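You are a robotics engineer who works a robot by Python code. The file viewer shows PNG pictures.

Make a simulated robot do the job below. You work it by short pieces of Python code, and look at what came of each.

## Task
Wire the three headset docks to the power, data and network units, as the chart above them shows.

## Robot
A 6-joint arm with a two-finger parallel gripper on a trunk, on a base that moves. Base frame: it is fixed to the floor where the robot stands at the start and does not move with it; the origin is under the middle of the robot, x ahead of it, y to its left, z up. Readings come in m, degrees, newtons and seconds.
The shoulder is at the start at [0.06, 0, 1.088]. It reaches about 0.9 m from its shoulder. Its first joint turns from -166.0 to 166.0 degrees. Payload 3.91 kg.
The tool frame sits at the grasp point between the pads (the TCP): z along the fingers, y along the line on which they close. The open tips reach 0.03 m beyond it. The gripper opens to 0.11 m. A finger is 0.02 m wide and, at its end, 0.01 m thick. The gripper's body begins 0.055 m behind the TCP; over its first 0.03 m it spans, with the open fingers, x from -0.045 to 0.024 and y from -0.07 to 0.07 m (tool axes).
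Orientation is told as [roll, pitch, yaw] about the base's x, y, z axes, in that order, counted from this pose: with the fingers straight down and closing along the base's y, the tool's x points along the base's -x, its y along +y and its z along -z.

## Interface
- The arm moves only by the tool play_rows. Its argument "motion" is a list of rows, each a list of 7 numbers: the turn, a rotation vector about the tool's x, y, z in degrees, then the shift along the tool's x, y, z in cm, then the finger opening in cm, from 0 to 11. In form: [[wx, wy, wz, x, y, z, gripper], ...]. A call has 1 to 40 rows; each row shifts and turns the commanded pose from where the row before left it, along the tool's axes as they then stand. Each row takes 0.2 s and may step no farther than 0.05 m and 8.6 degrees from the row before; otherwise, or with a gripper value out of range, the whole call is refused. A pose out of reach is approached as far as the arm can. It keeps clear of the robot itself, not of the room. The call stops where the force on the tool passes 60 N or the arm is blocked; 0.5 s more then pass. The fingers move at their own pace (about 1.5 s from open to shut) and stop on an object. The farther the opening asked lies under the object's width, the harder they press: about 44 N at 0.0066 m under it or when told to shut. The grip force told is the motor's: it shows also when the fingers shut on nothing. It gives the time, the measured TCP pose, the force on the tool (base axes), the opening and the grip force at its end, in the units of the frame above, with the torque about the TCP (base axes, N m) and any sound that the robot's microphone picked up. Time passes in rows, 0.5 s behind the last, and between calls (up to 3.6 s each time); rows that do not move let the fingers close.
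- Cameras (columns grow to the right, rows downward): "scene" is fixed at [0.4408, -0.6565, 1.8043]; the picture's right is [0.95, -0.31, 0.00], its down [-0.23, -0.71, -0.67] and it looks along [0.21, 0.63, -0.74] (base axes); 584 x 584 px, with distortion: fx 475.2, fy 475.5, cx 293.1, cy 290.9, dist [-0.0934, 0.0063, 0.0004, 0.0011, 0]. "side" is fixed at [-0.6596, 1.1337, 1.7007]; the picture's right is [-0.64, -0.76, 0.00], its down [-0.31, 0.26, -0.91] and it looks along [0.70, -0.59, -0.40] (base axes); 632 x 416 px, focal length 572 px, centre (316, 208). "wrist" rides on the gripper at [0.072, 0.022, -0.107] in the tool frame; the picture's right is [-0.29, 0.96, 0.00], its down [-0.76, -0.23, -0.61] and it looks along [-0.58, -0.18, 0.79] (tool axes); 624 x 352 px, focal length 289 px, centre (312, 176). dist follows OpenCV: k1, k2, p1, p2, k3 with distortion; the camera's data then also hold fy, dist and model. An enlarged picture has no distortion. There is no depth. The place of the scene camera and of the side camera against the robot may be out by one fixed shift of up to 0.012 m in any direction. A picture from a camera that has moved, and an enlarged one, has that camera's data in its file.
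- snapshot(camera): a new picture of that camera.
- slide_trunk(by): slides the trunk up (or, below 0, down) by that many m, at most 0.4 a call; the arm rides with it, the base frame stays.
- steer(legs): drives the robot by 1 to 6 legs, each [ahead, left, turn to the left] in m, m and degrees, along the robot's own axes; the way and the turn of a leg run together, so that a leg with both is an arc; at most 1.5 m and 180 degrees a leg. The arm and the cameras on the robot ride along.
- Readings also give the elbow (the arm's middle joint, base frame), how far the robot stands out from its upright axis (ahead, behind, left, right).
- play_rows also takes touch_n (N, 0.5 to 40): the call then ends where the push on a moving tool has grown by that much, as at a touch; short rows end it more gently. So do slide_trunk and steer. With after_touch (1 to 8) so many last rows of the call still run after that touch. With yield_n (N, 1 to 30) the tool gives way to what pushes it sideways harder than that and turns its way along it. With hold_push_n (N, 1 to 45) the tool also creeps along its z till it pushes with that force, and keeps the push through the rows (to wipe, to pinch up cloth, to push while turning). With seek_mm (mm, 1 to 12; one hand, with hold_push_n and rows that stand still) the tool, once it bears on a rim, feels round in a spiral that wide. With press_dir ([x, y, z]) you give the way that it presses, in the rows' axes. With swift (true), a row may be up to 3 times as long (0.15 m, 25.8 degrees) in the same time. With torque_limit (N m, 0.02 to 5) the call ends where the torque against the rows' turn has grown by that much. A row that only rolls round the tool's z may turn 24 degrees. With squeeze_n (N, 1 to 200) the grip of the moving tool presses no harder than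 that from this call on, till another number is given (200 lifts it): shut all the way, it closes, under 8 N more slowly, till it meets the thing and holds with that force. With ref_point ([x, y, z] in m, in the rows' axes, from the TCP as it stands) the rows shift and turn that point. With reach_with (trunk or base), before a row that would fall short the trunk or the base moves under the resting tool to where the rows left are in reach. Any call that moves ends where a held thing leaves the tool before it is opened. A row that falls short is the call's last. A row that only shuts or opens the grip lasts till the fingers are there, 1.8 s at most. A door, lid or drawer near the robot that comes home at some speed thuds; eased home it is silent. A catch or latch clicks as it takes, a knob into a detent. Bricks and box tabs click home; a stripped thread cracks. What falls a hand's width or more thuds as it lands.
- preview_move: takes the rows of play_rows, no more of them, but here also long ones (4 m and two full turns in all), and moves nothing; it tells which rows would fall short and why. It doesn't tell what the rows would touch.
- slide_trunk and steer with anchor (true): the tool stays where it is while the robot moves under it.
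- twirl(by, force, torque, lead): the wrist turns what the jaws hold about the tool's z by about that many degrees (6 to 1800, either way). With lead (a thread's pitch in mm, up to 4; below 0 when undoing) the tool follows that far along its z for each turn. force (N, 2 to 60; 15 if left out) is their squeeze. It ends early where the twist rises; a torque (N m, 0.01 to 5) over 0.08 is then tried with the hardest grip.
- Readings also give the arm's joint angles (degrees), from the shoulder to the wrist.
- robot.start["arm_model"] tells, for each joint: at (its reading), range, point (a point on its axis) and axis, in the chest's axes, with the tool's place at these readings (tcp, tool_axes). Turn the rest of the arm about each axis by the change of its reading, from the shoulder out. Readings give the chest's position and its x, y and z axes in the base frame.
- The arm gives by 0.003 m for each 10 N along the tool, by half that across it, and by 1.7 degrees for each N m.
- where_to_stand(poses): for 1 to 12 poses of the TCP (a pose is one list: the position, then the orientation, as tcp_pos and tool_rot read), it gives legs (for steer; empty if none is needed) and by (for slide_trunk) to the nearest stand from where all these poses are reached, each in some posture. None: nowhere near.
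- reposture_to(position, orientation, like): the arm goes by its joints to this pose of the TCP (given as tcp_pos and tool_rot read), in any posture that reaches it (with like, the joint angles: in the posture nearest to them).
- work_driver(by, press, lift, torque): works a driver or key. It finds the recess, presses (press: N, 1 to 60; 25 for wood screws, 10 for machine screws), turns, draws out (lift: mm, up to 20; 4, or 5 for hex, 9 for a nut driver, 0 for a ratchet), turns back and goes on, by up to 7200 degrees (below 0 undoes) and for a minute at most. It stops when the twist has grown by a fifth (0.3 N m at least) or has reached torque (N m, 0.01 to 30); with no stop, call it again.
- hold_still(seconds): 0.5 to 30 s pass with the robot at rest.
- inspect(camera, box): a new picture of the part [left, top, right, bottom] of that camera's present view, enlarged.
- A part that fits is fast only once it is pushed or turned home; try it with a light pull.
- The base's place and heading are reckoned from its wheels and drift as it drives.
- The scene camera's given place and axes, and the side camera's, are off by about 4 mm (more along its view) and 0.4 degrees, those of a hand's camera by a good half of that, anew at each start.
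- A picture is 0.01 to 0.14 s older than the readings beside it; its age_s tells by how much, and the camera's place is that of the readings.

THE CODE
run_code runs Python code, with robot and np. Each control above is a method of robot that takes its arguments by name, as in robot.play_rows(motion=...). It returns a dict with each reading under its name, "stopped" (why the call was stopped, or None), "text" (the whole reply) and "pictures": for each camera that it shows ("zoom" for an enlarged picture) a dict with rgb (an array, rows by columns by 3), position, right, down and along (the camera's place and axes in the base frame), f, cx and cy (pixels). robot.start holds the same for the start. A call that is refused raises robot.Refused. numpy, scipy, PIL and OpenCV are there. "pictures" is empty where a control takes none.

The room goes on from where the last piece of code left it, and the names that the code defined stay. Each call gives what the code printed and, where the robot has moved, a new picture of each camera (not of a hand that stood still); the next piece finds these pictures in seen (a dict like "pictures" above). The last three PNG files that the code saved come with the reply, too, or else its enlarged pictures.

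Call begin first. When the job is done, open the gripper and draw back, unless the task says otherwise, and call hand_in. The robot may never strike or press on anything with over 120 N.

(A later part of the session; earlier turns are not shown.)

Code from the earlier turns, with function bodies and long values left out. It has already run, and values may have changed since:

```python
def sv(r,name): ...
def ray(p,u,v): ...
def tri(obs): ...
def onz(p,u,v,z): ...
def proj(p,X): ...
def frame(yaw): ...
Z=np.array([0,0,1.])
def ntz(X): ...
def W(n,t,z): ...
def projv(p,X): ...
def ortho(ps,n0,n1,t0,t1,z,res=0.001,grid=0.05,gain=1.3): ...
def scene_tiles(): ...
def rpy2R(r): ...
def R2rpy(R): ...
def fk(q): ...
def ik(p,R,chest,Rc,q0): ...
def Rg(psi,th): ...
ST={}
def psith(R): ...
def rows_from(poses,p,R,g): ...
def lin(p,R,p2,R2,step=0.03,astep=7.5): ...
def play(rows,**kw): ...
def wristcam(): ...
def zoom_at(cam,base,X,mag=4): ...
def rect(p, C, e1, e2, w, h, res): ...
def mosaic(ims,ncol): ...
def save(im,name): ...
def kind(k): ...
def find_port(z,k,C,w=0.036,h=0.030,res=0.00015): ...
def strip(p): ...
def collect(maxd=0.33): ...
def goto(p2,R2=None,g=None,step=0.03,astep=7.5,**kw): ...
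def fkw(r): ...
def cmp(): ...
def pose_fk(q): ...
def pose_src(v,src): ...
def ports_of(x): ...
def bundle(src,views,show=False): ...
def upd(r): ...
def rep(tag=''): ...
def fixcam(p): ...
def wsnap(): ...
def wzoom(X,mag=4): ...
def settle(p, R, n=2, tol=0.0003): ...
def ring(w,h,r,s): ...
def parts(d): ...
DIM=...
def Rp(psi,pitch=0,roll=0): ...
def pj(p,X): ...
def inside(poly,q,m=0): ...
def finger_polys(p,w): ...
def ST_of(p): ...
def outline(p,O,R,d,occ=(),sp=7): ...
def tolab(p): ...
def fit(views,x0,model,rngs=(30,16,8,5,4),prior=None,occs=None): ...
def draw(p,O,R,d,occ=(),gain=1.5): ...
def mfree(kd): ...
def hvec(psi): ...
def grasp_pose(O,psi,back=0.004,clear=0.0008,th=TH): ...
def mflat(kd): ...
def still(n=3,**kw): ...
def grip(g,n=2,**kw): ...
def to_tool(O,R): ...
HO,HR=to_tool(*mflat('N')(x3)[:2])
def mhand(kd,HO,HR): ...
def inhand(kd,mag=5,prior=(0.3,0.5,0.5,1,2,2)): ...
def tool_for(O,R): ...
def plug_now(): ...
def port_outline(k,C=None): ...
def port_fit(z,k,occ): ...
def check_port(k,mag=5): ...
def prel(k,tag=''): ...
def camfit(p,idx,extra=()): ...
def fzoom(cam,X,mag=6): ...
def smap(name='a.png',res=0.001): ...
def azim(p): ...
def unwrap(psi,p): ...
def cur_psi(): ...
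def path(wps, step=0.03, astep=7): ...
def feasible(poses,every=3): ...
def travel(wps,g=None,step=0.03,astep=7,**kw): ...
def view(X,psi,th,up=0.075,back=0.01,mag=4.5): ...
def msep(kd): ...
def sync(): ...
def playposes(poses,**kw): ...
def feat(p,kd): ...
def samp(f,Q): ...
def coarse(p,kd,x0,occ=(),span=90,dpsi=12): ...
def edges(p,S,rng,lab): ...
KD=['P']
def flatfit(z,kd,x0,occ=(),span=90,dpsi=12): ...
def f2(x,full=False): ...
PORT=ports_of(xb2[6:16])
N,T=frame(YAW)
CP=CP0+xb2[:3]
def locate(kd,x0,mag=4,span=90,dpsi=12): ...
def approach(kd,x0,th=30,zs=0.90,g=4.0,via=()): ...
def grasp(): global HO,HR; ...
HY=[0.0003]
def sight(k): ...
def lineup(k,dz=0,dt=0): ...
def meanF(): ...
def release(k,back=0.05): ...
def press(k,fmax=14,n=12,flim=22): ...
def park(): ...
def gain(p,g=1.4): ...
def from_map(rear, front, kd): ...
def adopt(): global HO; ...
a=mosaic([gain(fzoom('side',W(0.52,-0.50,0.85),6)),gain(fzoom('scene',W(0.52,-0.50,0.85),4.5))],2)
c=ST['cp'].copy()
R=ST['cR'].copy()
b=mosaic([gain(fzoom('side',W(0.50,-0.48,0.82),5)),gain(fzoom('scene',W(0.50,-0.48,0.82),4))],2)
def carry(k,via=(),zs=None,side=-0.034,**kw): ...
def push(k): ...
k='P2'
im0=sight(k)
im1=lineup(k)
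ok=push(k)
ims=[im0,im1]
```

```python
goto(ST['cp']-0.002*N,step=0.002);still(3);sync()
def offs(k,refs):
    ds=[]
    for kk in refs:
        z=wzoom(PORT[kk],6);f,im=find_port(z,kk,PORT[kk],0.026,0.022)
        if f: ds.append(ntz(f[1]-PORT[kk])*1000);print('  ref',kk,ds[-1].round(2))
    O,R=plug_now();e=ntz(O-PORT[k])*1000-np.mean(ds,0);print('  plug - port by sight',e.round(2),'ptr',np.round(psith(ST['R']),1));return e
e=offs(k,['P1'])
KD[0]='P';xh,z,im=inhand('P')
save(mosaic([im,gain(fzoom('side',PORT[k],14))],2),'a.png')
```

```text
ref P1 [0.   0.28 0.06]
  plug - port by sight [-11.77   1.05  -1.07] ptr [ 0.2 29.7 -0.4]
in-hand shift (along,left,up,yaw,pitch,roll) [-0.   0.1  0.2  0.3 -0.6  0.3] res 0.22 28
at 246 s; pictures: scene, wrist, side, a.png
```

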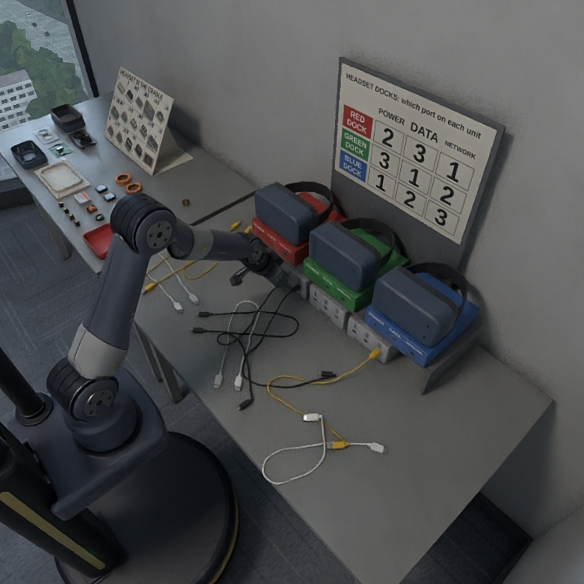

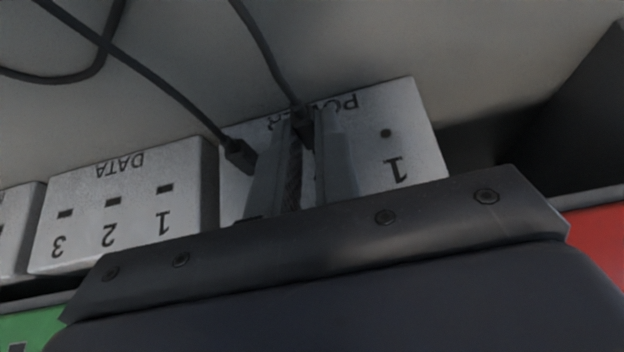

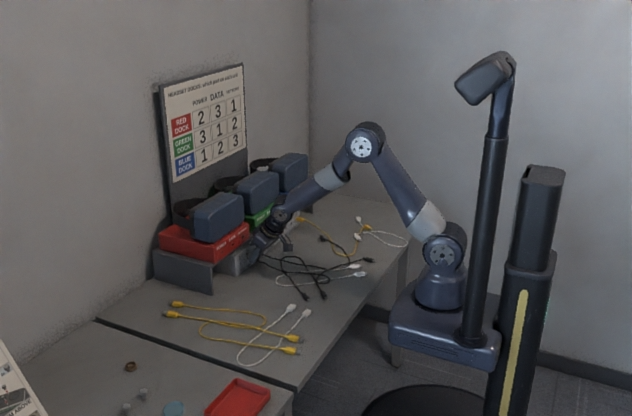

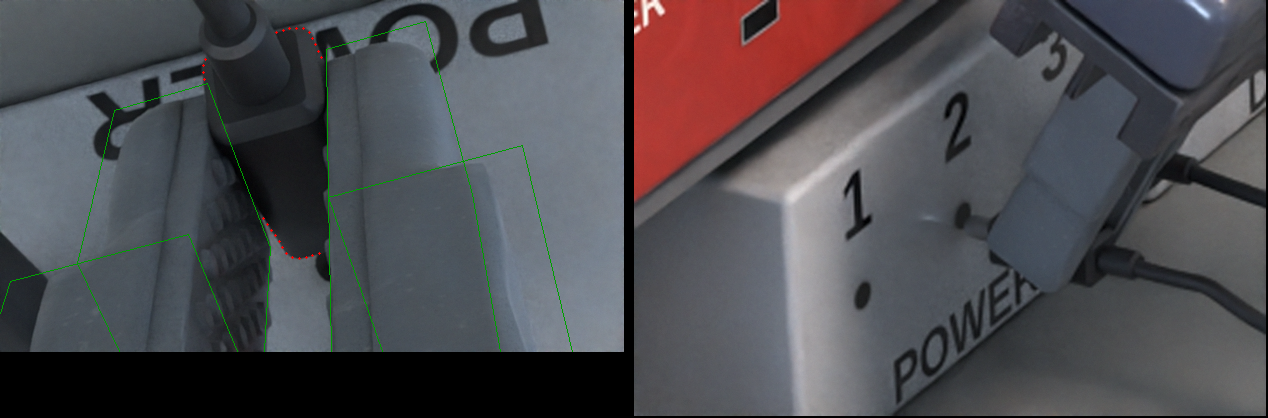

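```python
goto(ST['cp']-e[1]*0.001*T-(e[2]+0.1)*0.001*Z);still(3);e=offs(k,['P1'])
def push(k):
    kd=kind(k);Ln=DIM[kd]['Ln'];O,_=plug_now();d=(PORT[k]-O)@N
    goto(ST['cp']+(d-0.003)*N,step=0.0012,touch_n=5);e=prel(k,'in')
    if e[0]<-Ln+0.5: print('  STUCK at the rim');return False
    return press(k,flim=19)
ok=push(k)
if ok: save(release(k),'b.png');park();smap()
```

```text
ref P1 [0.   0.34 0.67]
  plug - port by sight [-11.39  -0.61  -0.69] ptr [ 0.1 29.8 -0.3]
  RESYNC stopped in row 7: the force on the tool changed by as much a [-0.0028 -0.0004 -0.    ] 0.2
in plug-port mm [-6.2 -0.1 -0. ] F [ 0.8  1.3 -0.9] M [ 0.06 -0.01  0.03] w 0.0109 ['stopped in row 7: the force on the tool changed by as much as was asked; the commanded pos']
0 plug-port mm [-5.6 -0.7 -0.3] F [-1.9  2.6  0.2] M [0.07 0.02 0.06] w 0.0109 ['mean force: [-2.25, 1.05, 0.26]']
1 plug-port mm [-5.6 -0.5  0.1] F [-5.2  3.   0.9] M [0.07 0.12 0.11] w 0.0109 ['mean force: [-5.37, -0.02, 0.76]']
2 plug-port mm [-5.4 -0.5 -1. ] F [-6.8  2.3  0.3] M [0.08 0.18 0.09] w 0.0109 ['mean force: [-7.81, -0.69, 0.91]']
3 plug-port mm [-4.9  0.1 -1.2] F [-9.   0.2  0.2] M [0.04 0.16 0.  ] w 0.0109 ['mean force: [-8.48, -2.29, 1.19]']
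4 plug-port mm [-3.6 -0.4 -1. ] F [-10.7   2.2   2.9] M [0.02 0.21 0.07] w 0.0109 ['mean force: [-10.28, -2.32, 3.1]']
5 plug-port mm [-0.8  0.1  0.1] F [-8.2  2.4  1.1] M [0.07 0.16 0.06] w 0.0109 ['mean force: [-8.17, -1.37, 1.48]', 'heard: snap']
6 plug-port mm [ 0.2  0.1 -0.5] F [-8.8  3.   2. ] M [0.07 0.16 0.05] w 0.0109 ['mean force: [-9.08, -1.41, 1.3]']
7 plug-port mm [ 0.3 -0.5 -1.2] F [-13.6   2.6   4.6] M [0.07 0.25 0.08] w 0.0109 ['mean force: [-13.18, -2.47, 3.36]']
8 plug-port mm [ 0.8 -0.2 -1. ] F [-16.1   3.8   3. ] M [0.1  0.27 0.07] w 0.0109 ['mean force: [-16.48, -3.45, 2.16]']
  snap True
pull plug-port mm [-0.9 -0.4 -0.2] F [ 2.8  1.  -0.6] M [ 0.03 -0.03  0.07] w 0.0109 ['mean force: [2.01, 2.5, -0.55]']
at 267 s; pictures: scene, wrist, side, b.png, a.png
```

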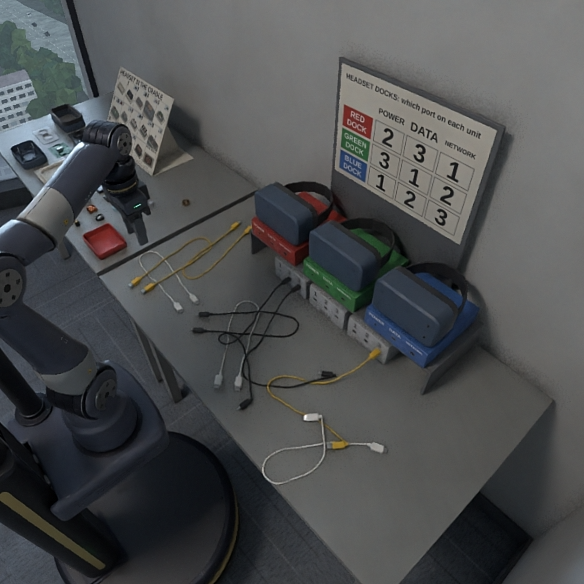

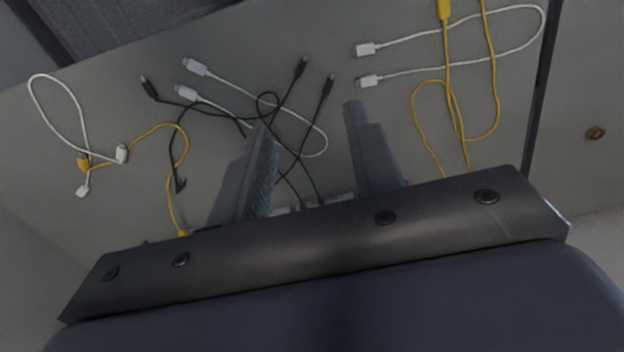

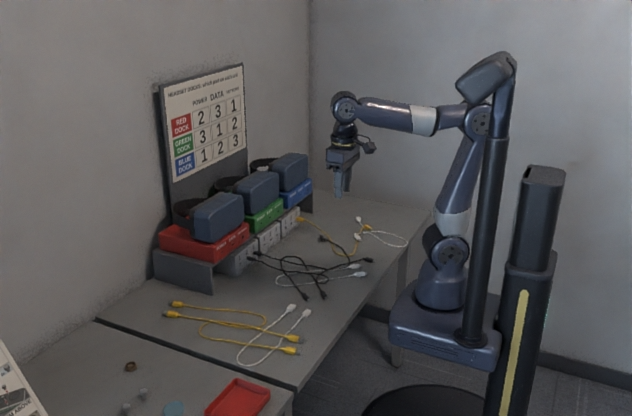

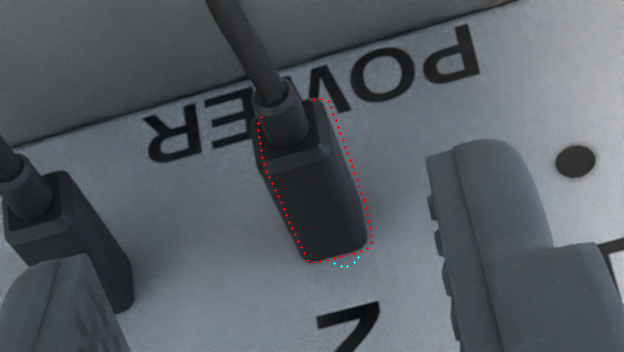

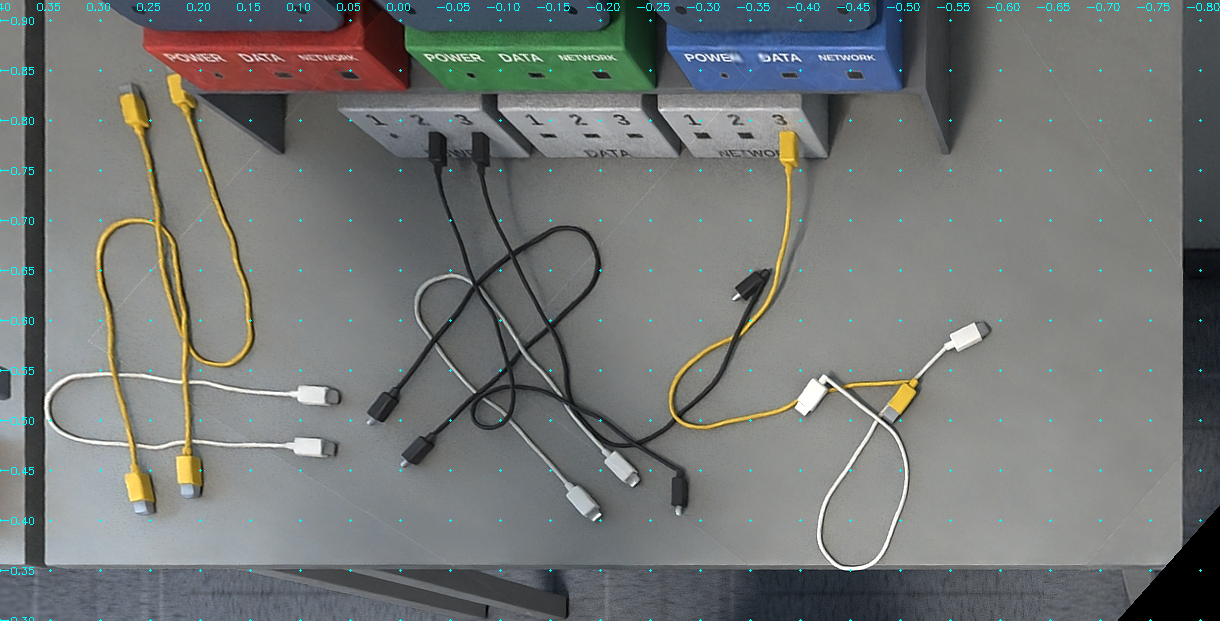

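```python
def grasp():
    global HO,HR
    kd=ST['kd'];x=ST['x'];th=ST['th'];ST['g']=DIM[kd]['w']/10+1.4
    p,R=grasp_pose(mflat(kd)(x)[0],x[2],clear=0.0005,th=th)
    goto(p+0.016*Z,R,step=0.01);still();settle(p+0.016*Z,R,1)
    x2,q,im0=locate(kd,x,4,30,4)
    if np.linalg.norm(x2[:2]-x[:2])>3 or abs(x2[2]-x[2])>4: save(im0,'a.png');raise RuntimeError('plug fit jumped')
    x=x2;p,R=grasp_pose(mflat(kd)(x)[0],x[2],clear=0.0005,th=th)
    goto(p,R,step=0.003,touch_n=5)
    if ST['short']: rep();save(wsnap()['rgb'],'a.png');raise RuntimeError('touched on the way down')
    still(2);rep('down');zs=[ST['p'][2],p[2]]
    x2,q,im1=locate(kd,x,4,16,2);O,Rr,d=mflat(kd)(x2);cam=ST['p']+ST['R']@CP;p1,R1=ST['p'],ST['R']
    grip(0,1);still(3);rep('closed');zs.append(ST['p'][2])
    # slide along the line of sight to the height given by the averaged readings
    dz=np.mean(zs)-zs[0];O=O+(O-cam)*dz/(cam[2]-O[2])
    HO=R1.T@(O-p1);HO[1]=HY[0];HR=Rg(0,th).T@Rp(0)
    goto(ST['cp']+0.03*Z,step=0.01);still(2);print('  in hand',(HO*1000).round(1))
    KD[0]=kd;xh,z,im2=inhand(kd);ST['xh']=xh
    return [im1,im2]
x0=from_map((681,478),(680,507),'P');print(x0)
im=approach('P',x0,zs=0.93);ims=grasp();save(mosaic([im]+ims,2),'a.png')
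```

```text
[ 413.8081 -280.0279  178.0251]
hover t 275.2 tcp [ 0.441  -0.2788  0.8253] ptr [178.   29.8  -0.2] F [ 0.3  0.3 -0.5] w 0.0398 0.1 q [23, 39, 0, 95, -10, 74, 165] stop None
      ['mean force: [0.41, 0.25, 0.33]']
  plug [ 413.9 -278.3 -181.4] res 0.37 65
  plug [ 414.2 -278.4 -181.5] res 0.34 71
down t 279.2 tcp [ 0.4421 -0.2799  0.7919] ptr [178.4  30.1   0.2] F [-1.1  0.6  1. ] w 0.0256 0.0 q [22, 44, 0, 95, -11, 70, 166] stop None
      ['mean force: [-0.09, 0.18, 0.3]']
  plug [ 414.7 -278.9 -181.6] res 0.04 70
closed t 280.7 tcp [ 0.4421 -0.2799  0.7926] ptr [178.4  30.1   0.2] F [-0.1  0.  -0.2] w 0.0107 44.3 q [22, 44, 0, 95, -11, 70, 166] stop None
      ['mean force: [-0.06, 0.54, -0.38]']
  in hand [-11.8   0.3  36.1]
in-hand shift (along,left,up,yaw,pitch,roll) [ 0.  -1.8 -0.  -3.5 -0.7 -1.1] res 0.41 20
at 283 s; pictures: scene, wrist, side, a.png
```

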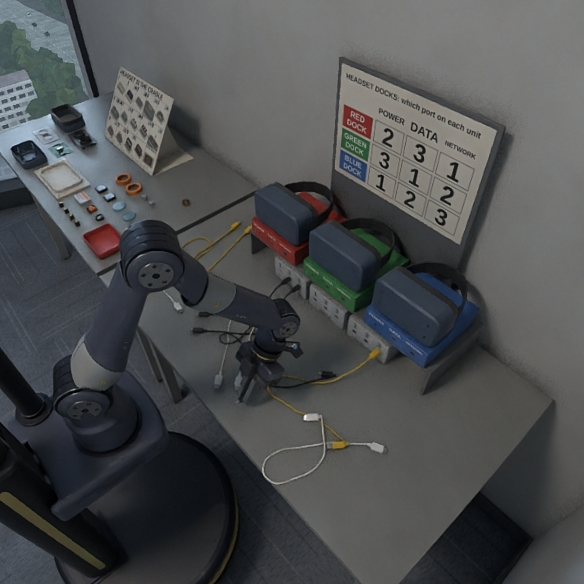

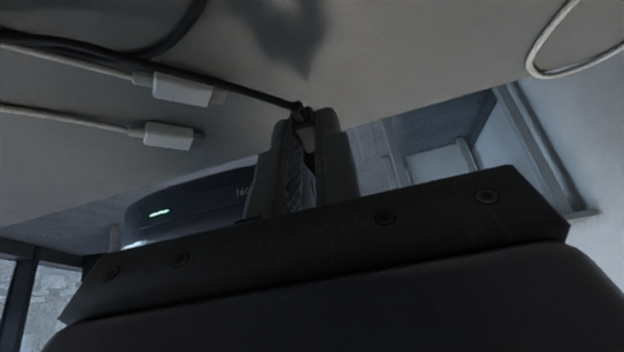

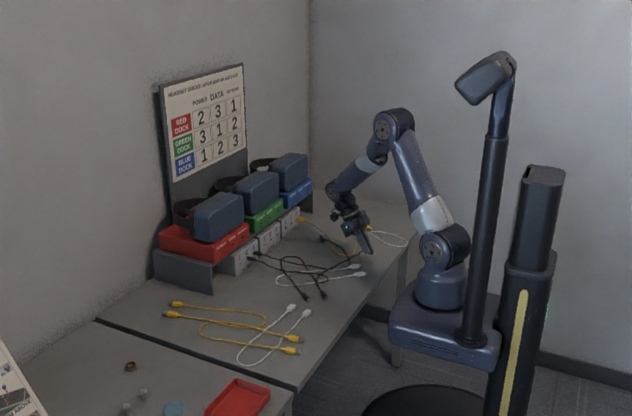

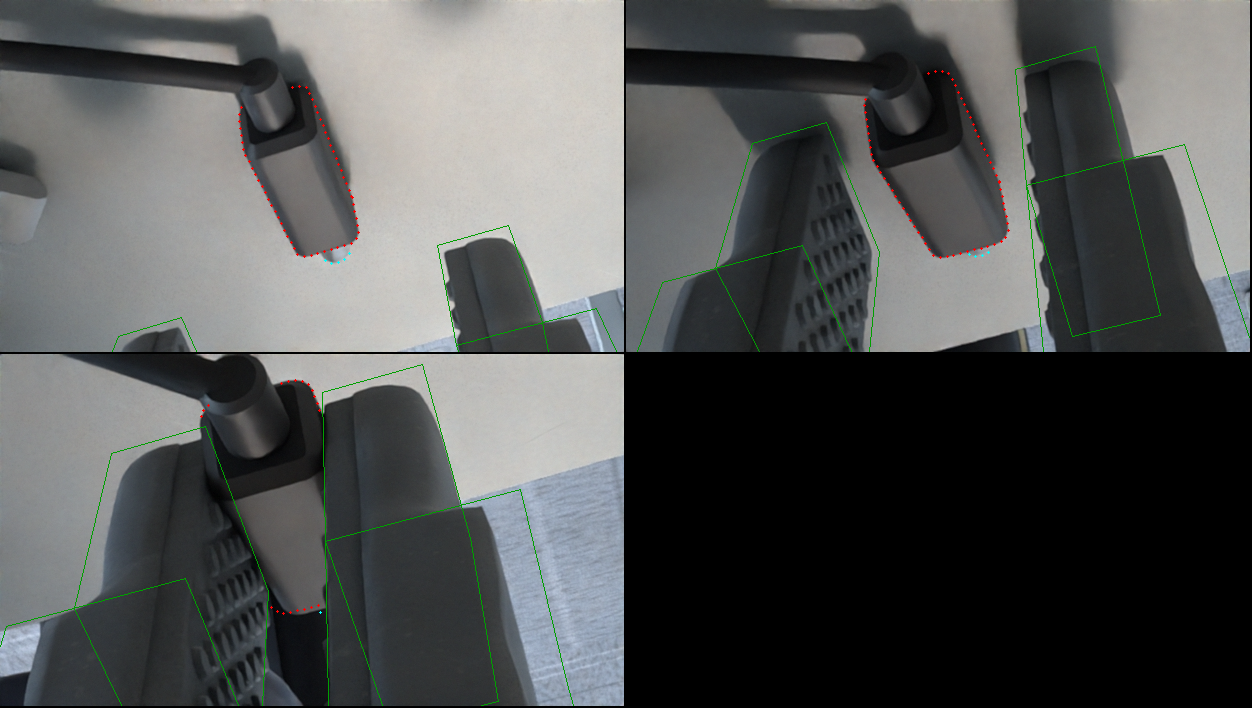

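```python
def inhand(kd,mag=5,prior=(0.3,0.05,0.5,0.1,2,0.5)):
    m=mhand(kd,HO,HR);O,R,d=m(np.zeros(6));z=wzoom(O-0.006*R[:,0],mag);occ=finger_polys(z,ST['w']+0.002);KD[0]=kd
    x,e,n=fit([z],np.zeros(6),m,rngs=(12,8,5,4),occs=[occ],prior=prior);print('  in-hand shift (along,left,up,yaw,pitch,roll)',x.round(1),'res',round(e,2),n)
    return x,z,draw(z,*m(x),occ)
def lineup(k,refs=(),dz=0,dt=0):
    kd=kind(k);C=PORT[k]+ST['d']+dz*0.001*Z+dt*0.001*T
    p,R=tool_for(C-0.04*N,Rp(0));goto(p,R,step=0.01)
    p,R=tool_for(C-(DIM[kd]['Ln']/1000+0.004)*N,Rp(0));goto(p,R,step=0.006,touch_n=5);still(3);prel(k,'lined')
    xh,z,im=inhand(kd)
    if refs:
        for i in range(3):
            e=offs(k,refs)-np.array([0,dt,dz])
            if np.isnan(e).any() or np.hypot(e[1],e[2])<0.4 or np.hypot(e[1],e[2])>3: break
            goto(ST['cp']-0.7*(e[1]*T+e[2]*Z)*0.001);still(3)
    return im
print(cur_psi())
travel([(W(0.46,-0.26,0.92),-175,20),(W(0.52,-0.14,1.08),-100,15),(W(0.60,0.02,1.05),-20,18)],step=0.012,astep=4,touch_n=4);rep()
k='RP';carry(k);im0=sight(k);im1=lineup(k,['RD'])
save(mosaic([im0,im1,gain(fzoom('side',PORT[k],12))],3),'b.png')
```

```text
(np.float64(-181.4521352431061), np.float64(30.000000000000004))
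 t 304.2 tcp [0.6009 0.0209 1.0485] ptr [-20.2  17.9  -0.3] F [-0.6  0.8 -0.4] w 0.0107 43.5 q [-22, 20, 0, 76, -13, 71, 46] stop None
at port t 309.3 tcp [0.6908 0.039  0.9121] ptr [ 0.1 29.8 -0.1] F [-0.3 -0.1 -0.4] w 0.0107 44.5 q [-19, 36, 0, 82, -17, 35, 31] stop None
      ['mean force: [-0.41, 0.01, -0.36]']
  port RP seen-model mm [-0.   -0.08  0.44] area 33.4
lined plug-port mm [-12.3  -0.7  -0.4] F [-0.7 -0.   0.1] M [0. 0. 0.] w 0.0107 ['mean force: [-0.14, -0.07, 0.06]']
  in-hand shift (along,left,up,yaw,pitch,roll) [-0.  -0.3  0.3  0.  -0.9  0. ] res 0.05 20
  ref RD [-0.   -0.49  0.22]
  plug - port by sight [-12.33  -0.23  -0.61] ptr [ 0.  29.7 -0.1]
  ref RD [-0.   -0.3   1.06]
  plug - port by sight [-11.92  -0.34   0.19] ptr [ 0.1 29.8 -0.1]
at 314 s; pictures: scene, wrist, side, b.png
```

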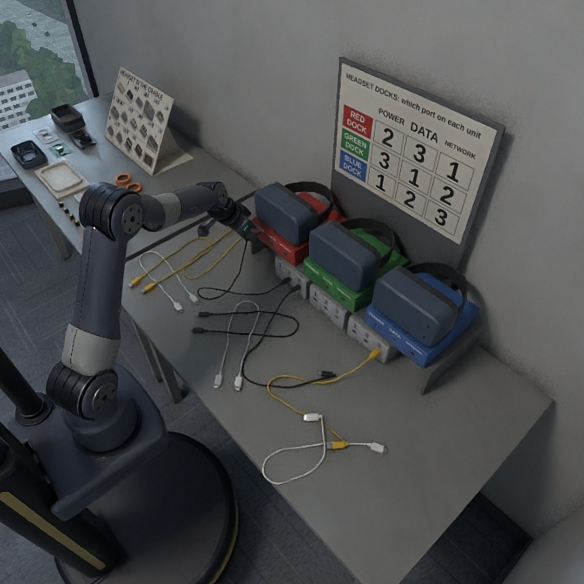

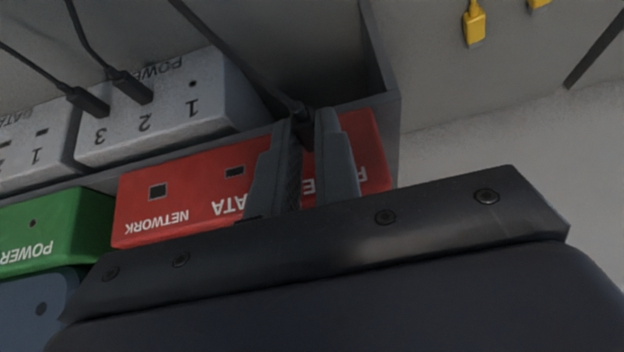

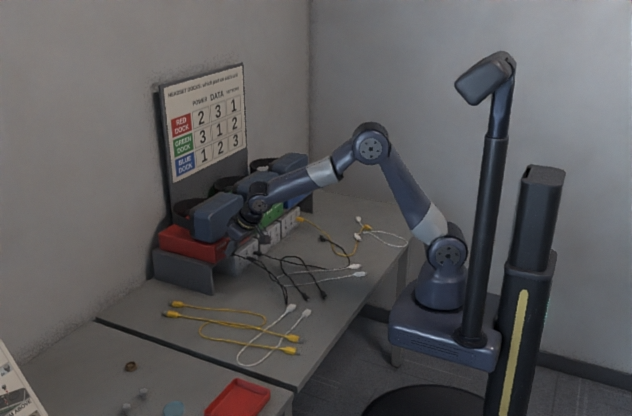

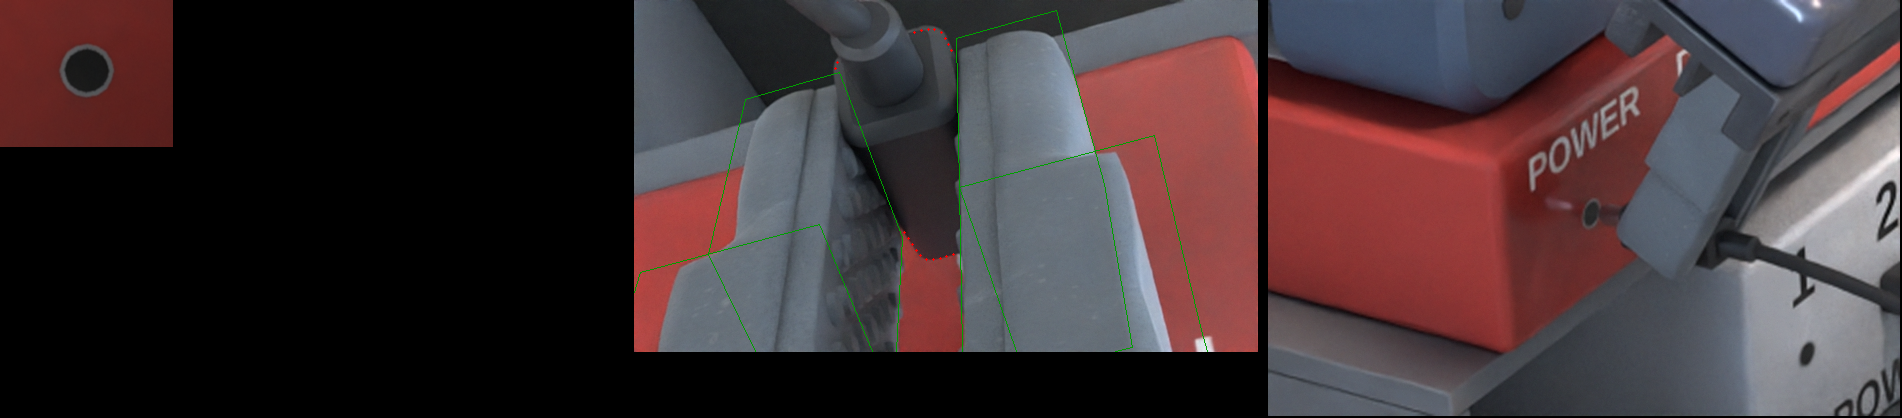

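```python
def press(k,fmax=12.5,n=12,flim=19):
    snap=False;log=[]
    for i in range(n):
        playposes([(ST['cp']+0.0015*N,ST['cR'])]*3);e=ntz(plug_now()[0]-PORT[k])*1000;F=meanF();s='snap' in ST['r']['text'];snap|=s
        log.append('%.1fmm %.0f/%.0f/%.0fN%s'%(e[0],*F,' SNAP' if s else ''))
        if (F[0]<-fmax and snap) or F[0]<-flim or e[0]>2.5: break
    print('  ',' | '.join(log));return snap and e[0]>-2.5
ok=push(k)
if ok: save(release(k),'b.png');park();smap()
```

```text
RESYNC stopped in row 8: the force on the tool changed by as much a [-0.0013  0.0001 -0.0004] 0.2
in plug-port mm [-5.7  0.2  0.4] F [ 0.   0.1 -0.7] M [-0.02  0.03  0.02] w 0.0107 ['stopped in row 8: the force on the tool changed by as much as was asked; the commanded pos']
   -5.8mm -2/1/-0N | -5.4mm -5/1/-0N | -4.3mm -8/1/1N | -3.3mm -10/-1/1N | -1.3mm -8/0/1N | -0.3mm -9/-1/0N SNAP | 1.2mm -11/0/1N | 1.0mm -13/0/0N
pull plug-port mm [-0.5  0.1 -0.5] F [ 3.5  0.7 -2. ] M [ 0.03 -0.07  0.06] w 0.0107 ['mean force: [1.77, 2.56, -1.34]']
at 331 s; pictures: scene, wrist, side, b.png, a.png
```

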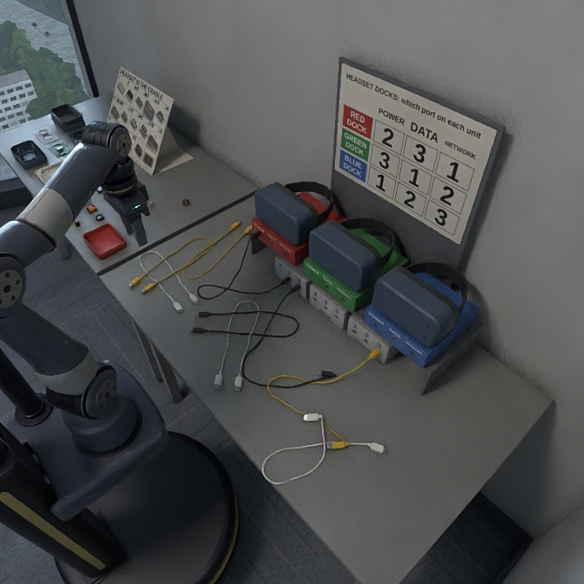

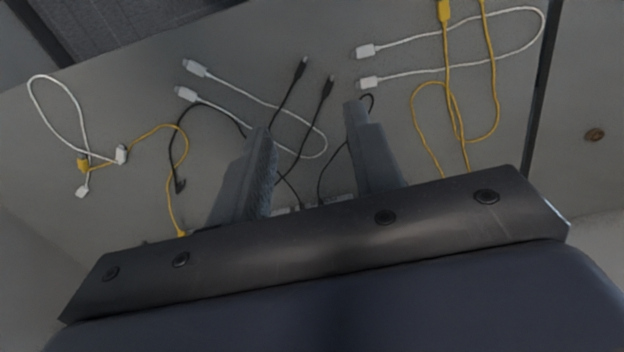

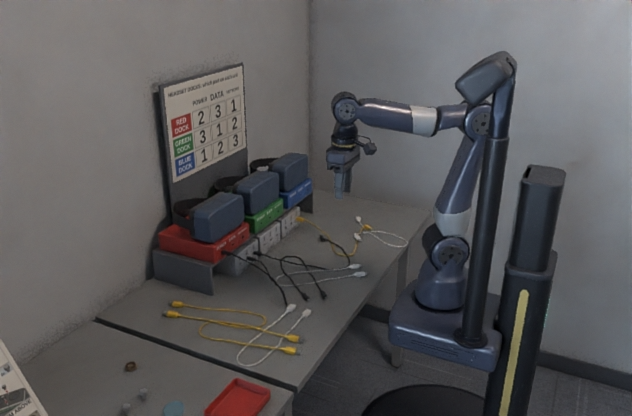

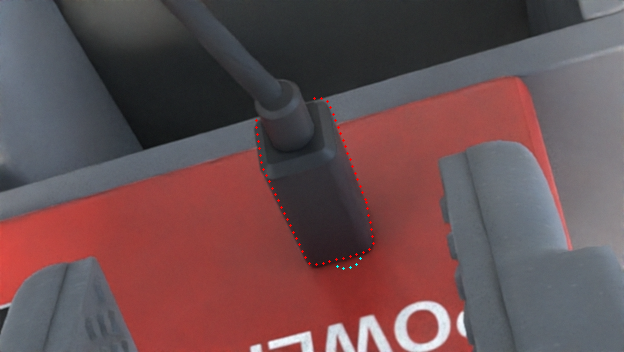

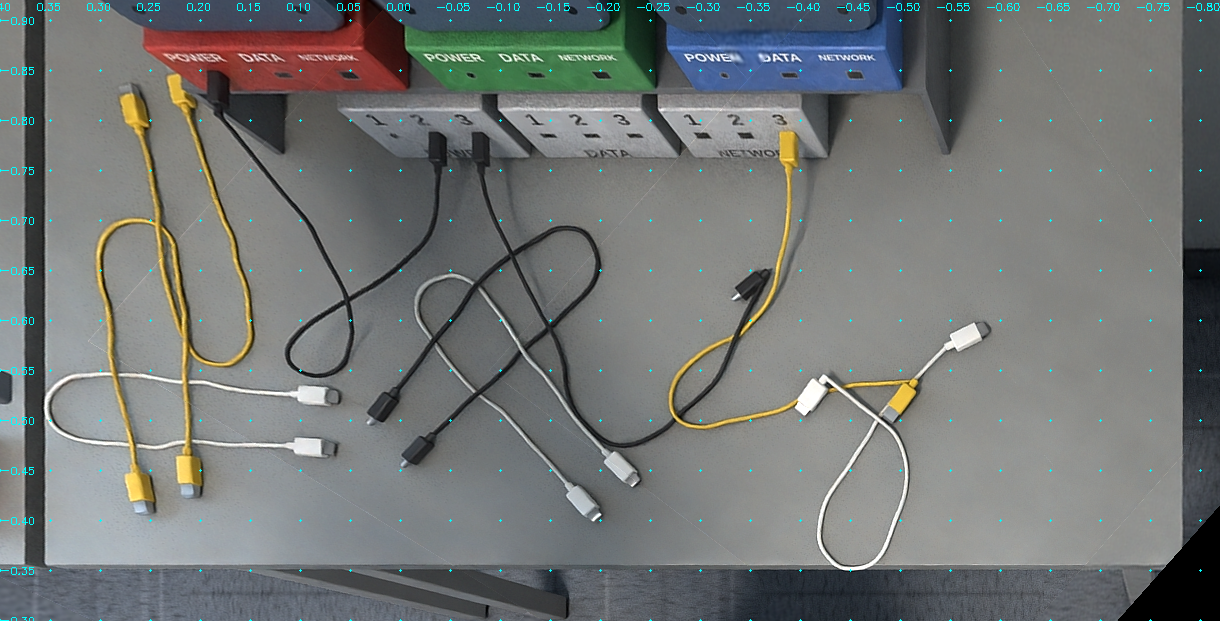

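```python
x0=from_map((391,395),(375,418),'P');print(x0)
im=approach('P',x0,zs=0.95);ims=grasp();save(mosaic([im]+ims,2),'a.png')
```

```text
[502.2536  24.8236 145.1755]
hover t 338.0 tcp [0.5254 0.0102 0.8259] ptr [145.2  29.6  -0.2] F [ 0.7 -0.2  0.2] w 0.0397 0.1 q [-8, 44, 0, 86, 21, 73, -146] stop None
      ['mean force: [0.25, 0.16, -0.19]']
  plug [502.5  26.4 142.4] res 0.45 67
  plug [502.2  26.8 142.5] res 0.38 74
down t 342.1 tcp [0.5242 0.0103 0.7924] ptr [142.4  30.2   0.1] F [-0.4  1.1  0.3] w 0.0259 0.0 q [-8, 47, 0, 87, 23, 69, -147] stop None
      ['mean force: [0.03, -0.12, -0.03]']
  plug [502.3  26.4 142.5] res 0.47 72
closed t 343.6 tcp [0.5243 0.0103 0.7916] ptr [142.3  30.2   0.1] F [ 0.2  0.4 -0.2] w 0.0107 43.9 q [-8, 47, 0, 87, 23, 69, -147] stop None
      ['mean force: [-0.1, 0.16, 0.02]']
  in hand [-10.5   0.3  35.3]
  in-hand shift (along,left,up,yaw,pitch,roll) [-0.2 -0.1  0.9  0.  -0.8 -0. ] res 0.18 26
at 346 s; pictures: scene, wrist, side, a.png
```

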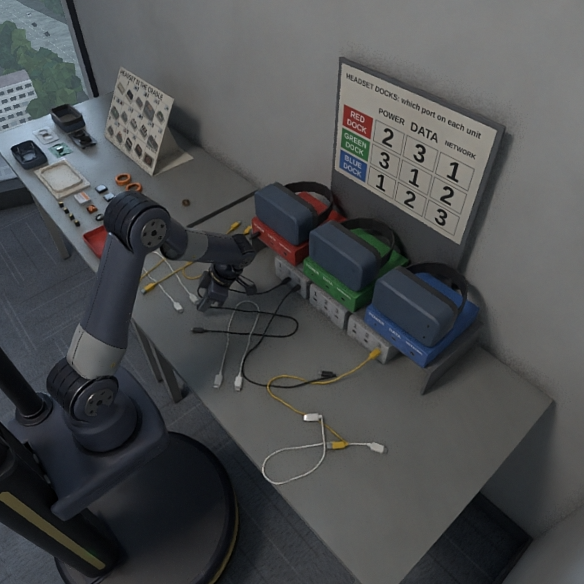

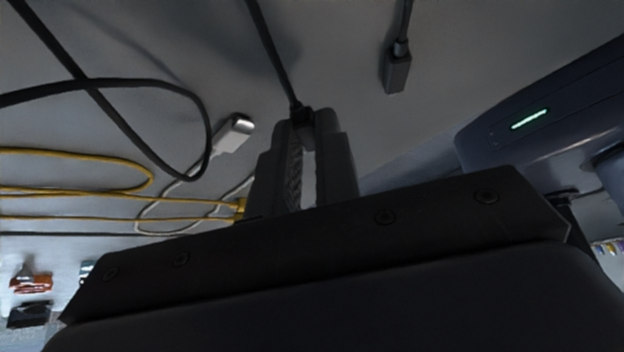

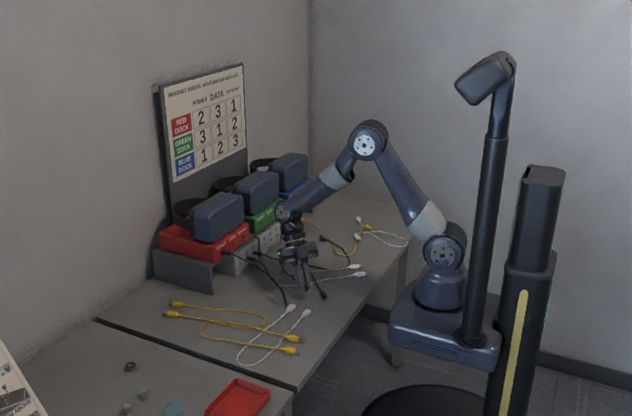

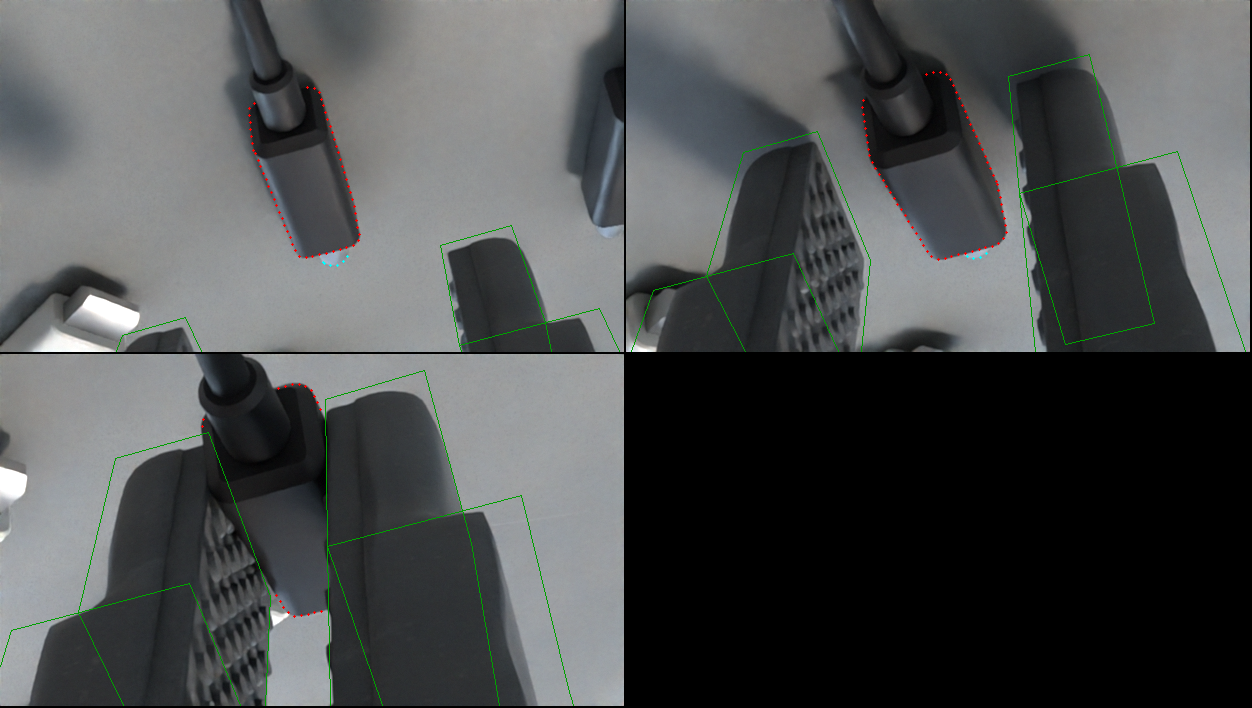

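```python
adopt()
def carry(k,via=(),side=-0.03,up=0.018,**kw):
    th=ST['th'];p,R=tool_for(PORT[k]-0.05*N+side*T+up*Z,Rp(0))
    top=p-0.03*N+0.03*Z
    travel([*via,(top,0,22),(p,0,th)],step=0.012,astep=4,**kw)
    if ST['short']: rep();raise RuntimeError('carry stopped')
    goto(p,R);still();sync();rep('at port')
def lineup(k,refs=(),dz=0,dt=0):
    kd=kind(k);C=PORT[k]+ST['d']+dz*0.001*Z+dt*0.001*T
    p,R=tool_for(C-0.045*N+0.015*Z,Rp(0));goto(p,R,step=0.01)
    p,R=tool_for(C-0.03*N,Rp(0));goto(p,R,step=0.008,touch_n=5)
    p,R=tool_for(C-(DIM[kd]['Ln']/1000+0.004)*N,Rp(0));goto(p,R,step=0.006,touch_n=5);still(3);prel(k,'lined')
    xh,z,im=inhand(kd)
    if refs:
        for i in range(3):
            e=offs(k,refs)-np.array([0,dt,dz])
            if np.isnan(e).any() or np.hypot(e[1],e[2])<0.4 or np.hypot(e[1],e[2])>3: break
            goto(ST['cp']-0.7*(e[1]*T+e[2]*Z)*0.001);still(3)
    return im
travel([(W(0.53,0.0,0.90),130,20),(W(0.60,-0.03,0.93),40,15)],step=0.012,astep=4,touch_n=4);rep()
k='P1';carry(k,touch_n=4);im0=sight(k);im1=lineup(k);ims=[im0,im1,check_port(k)[1]]
ok=push(k)
if ok: ims.append(release(k));park();smap()
save(mosaic(ims,2),'b.png')
```

```text
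t 353.8 tcp [ 0.5998 -0.0296  0.9297] ptr [40.3 15.2  0.1] F [-0.3 -0.3  0.4] w 0.0107 43.9 q [-7, 25, 0, 91, 10, 52, -38] stop None
at port t 360.8 tcp [ 0.6871 -0.0481  0.842 ] ptr [ 0.  29.7 -0.2] F [-0.6  0.3  0. ] w 0.0107 43.9 q [-9, 39, 0, 91, -14, 21, 21] stop None
      ['mean force: [-0.17, -0.09, -0.33]']
  port P1 seen-model mm [ 0.    0.27 -1.3 ] area 34.8
lined plug-port mm [-12.1   1.5  -0.6] F [-0.3 -0.2 -0.4] M [ 0.01 -0.    0.  ] w 0.0107 ['mean force: [0.05, -0.08, -0.12]']
  in-hand shift (along,left,up,yaw,pitch,roll) [-0.   0.  -0.   0.  -1.1 -0.1] res 0.18 25
port P1 seen minus model (left,up) mm None 0 plug-port [-12.1   1.5  -0.6]
  RESYNC stopped in row 6: the force on the tool changed by as much a [-0.0042  0.0008  0.0015] 0.4
in plug-port mm [-8.2  1.   0.4] F [ 1.1 -2.2  1.9] M [-0.03 -0.07 -0.07] w 0.0107 ['stopped in row 6: the force on the tool changed by as much as was asked; the commanded pos']
   -7.8mm -3/-3/3N | -7.4mm -3/-2/3N | -6.6mm -5/-2/3N | -5.7mm -7/-2/3N | -4.5mm -9/-2/3N | -2.3mm -9/-2/5N | -1.4mm -8/-2/5N SNAP | -0.2mm -8/-2/3N | -0.5mm -11/-2/6N | 0.5mm -17/-2/6N
pull plug-port mm [-0.6  1.   1.2] F [ 4.6 -1.5  1.7] M [-0.08 -0.16  0.01] w 0.0107 ['mean force: [5.2, 0.52, 1.24]']
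at 386 s; pictures: scene, wrist, side, a.png, b.png
```

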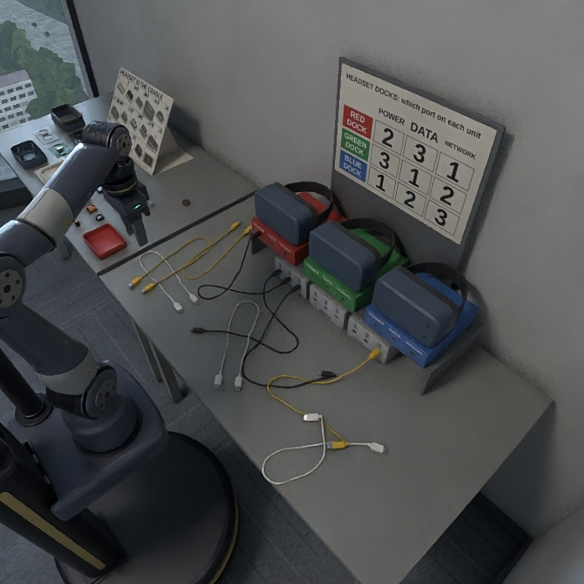

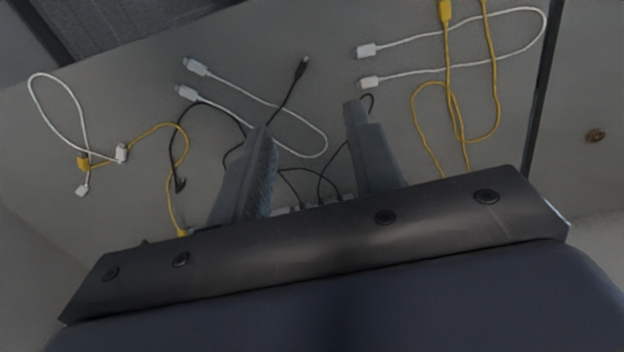

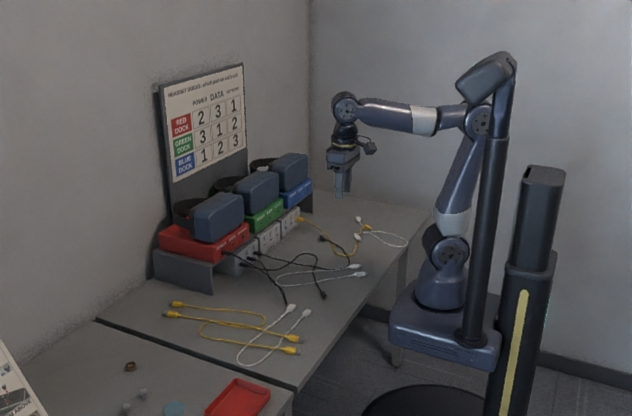

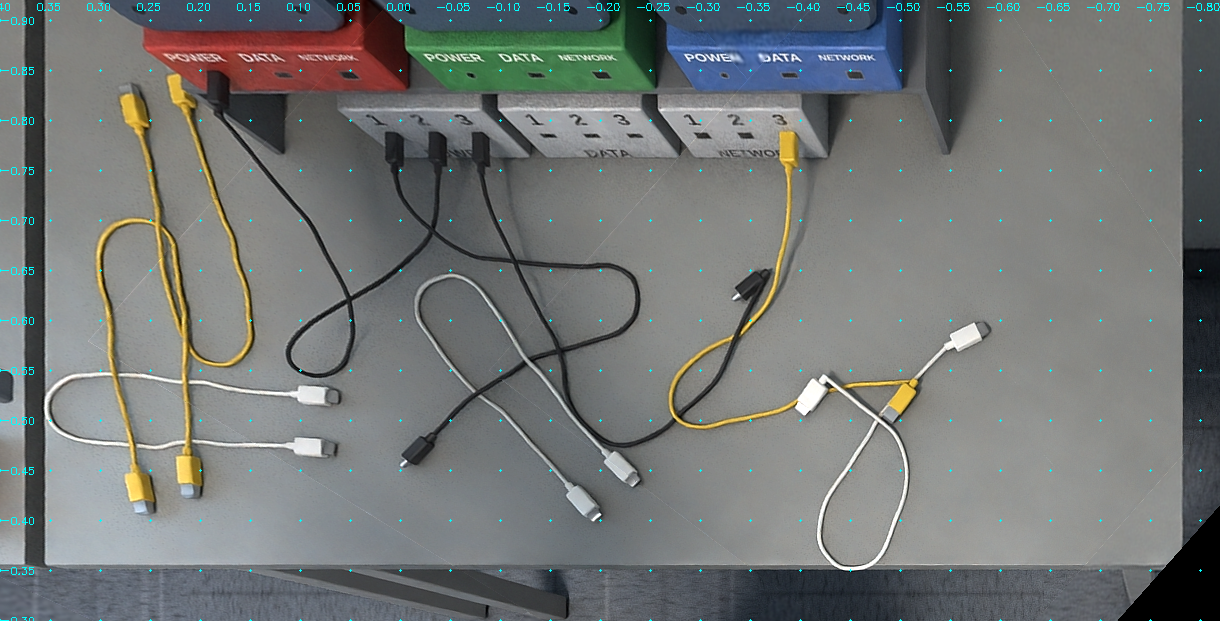

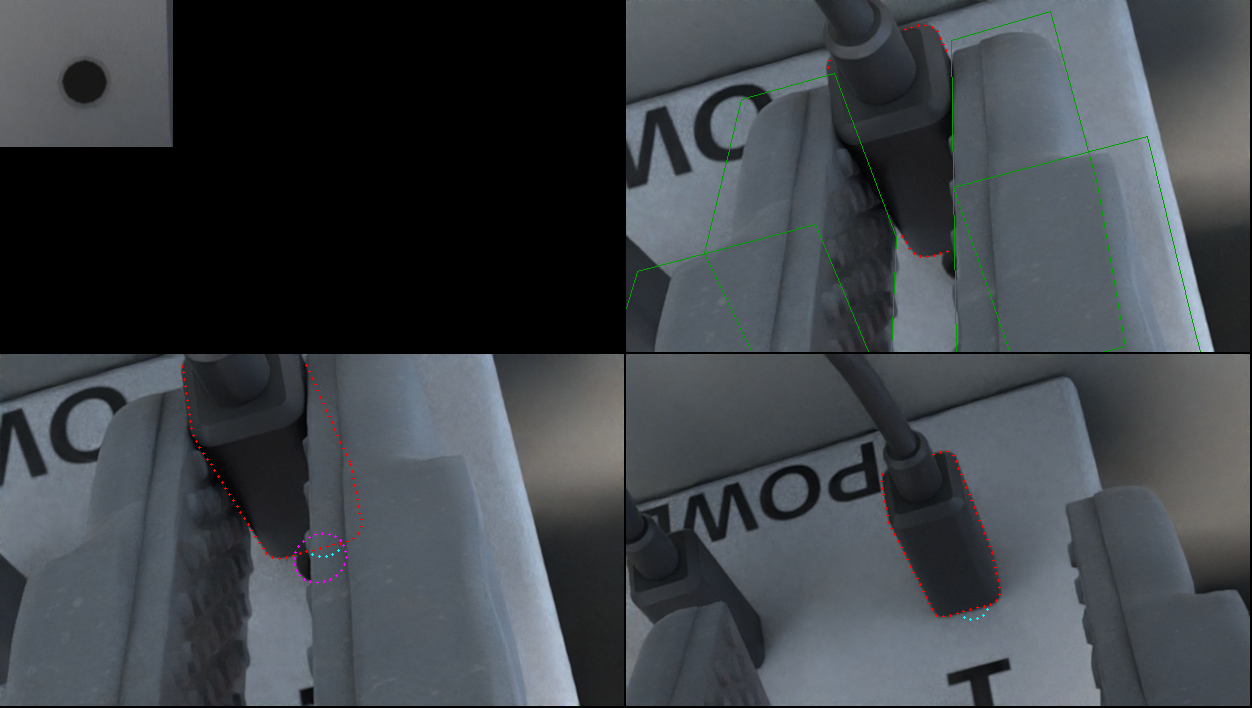

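```python
x0=from_map((757,278),(738,294),'P');print(x0)
im=approach('P',x0,th=12,zs=0.95,g=3.2);save(mosaic([im,gain(wsnap())],2),'a.png')
```

```text
[ 625.1753 -337.0207  130.1009]
hover t 393.5 tcp [ 0.6393 -0.352   0.8282] ptr [130.2  11.8  -0.3] F [-0.1  0.9 -0.2] w 0.0319 0.1 q [27, 56, 0, 57, 5, 78, -159] stop None
      ['mean force: [-0.13, -0.02, 0.16]']
  plug [ 625.9 -339.4  128.9] res 0.47 70
at 394 s; pictures: scene, wrist, side, a.png
```

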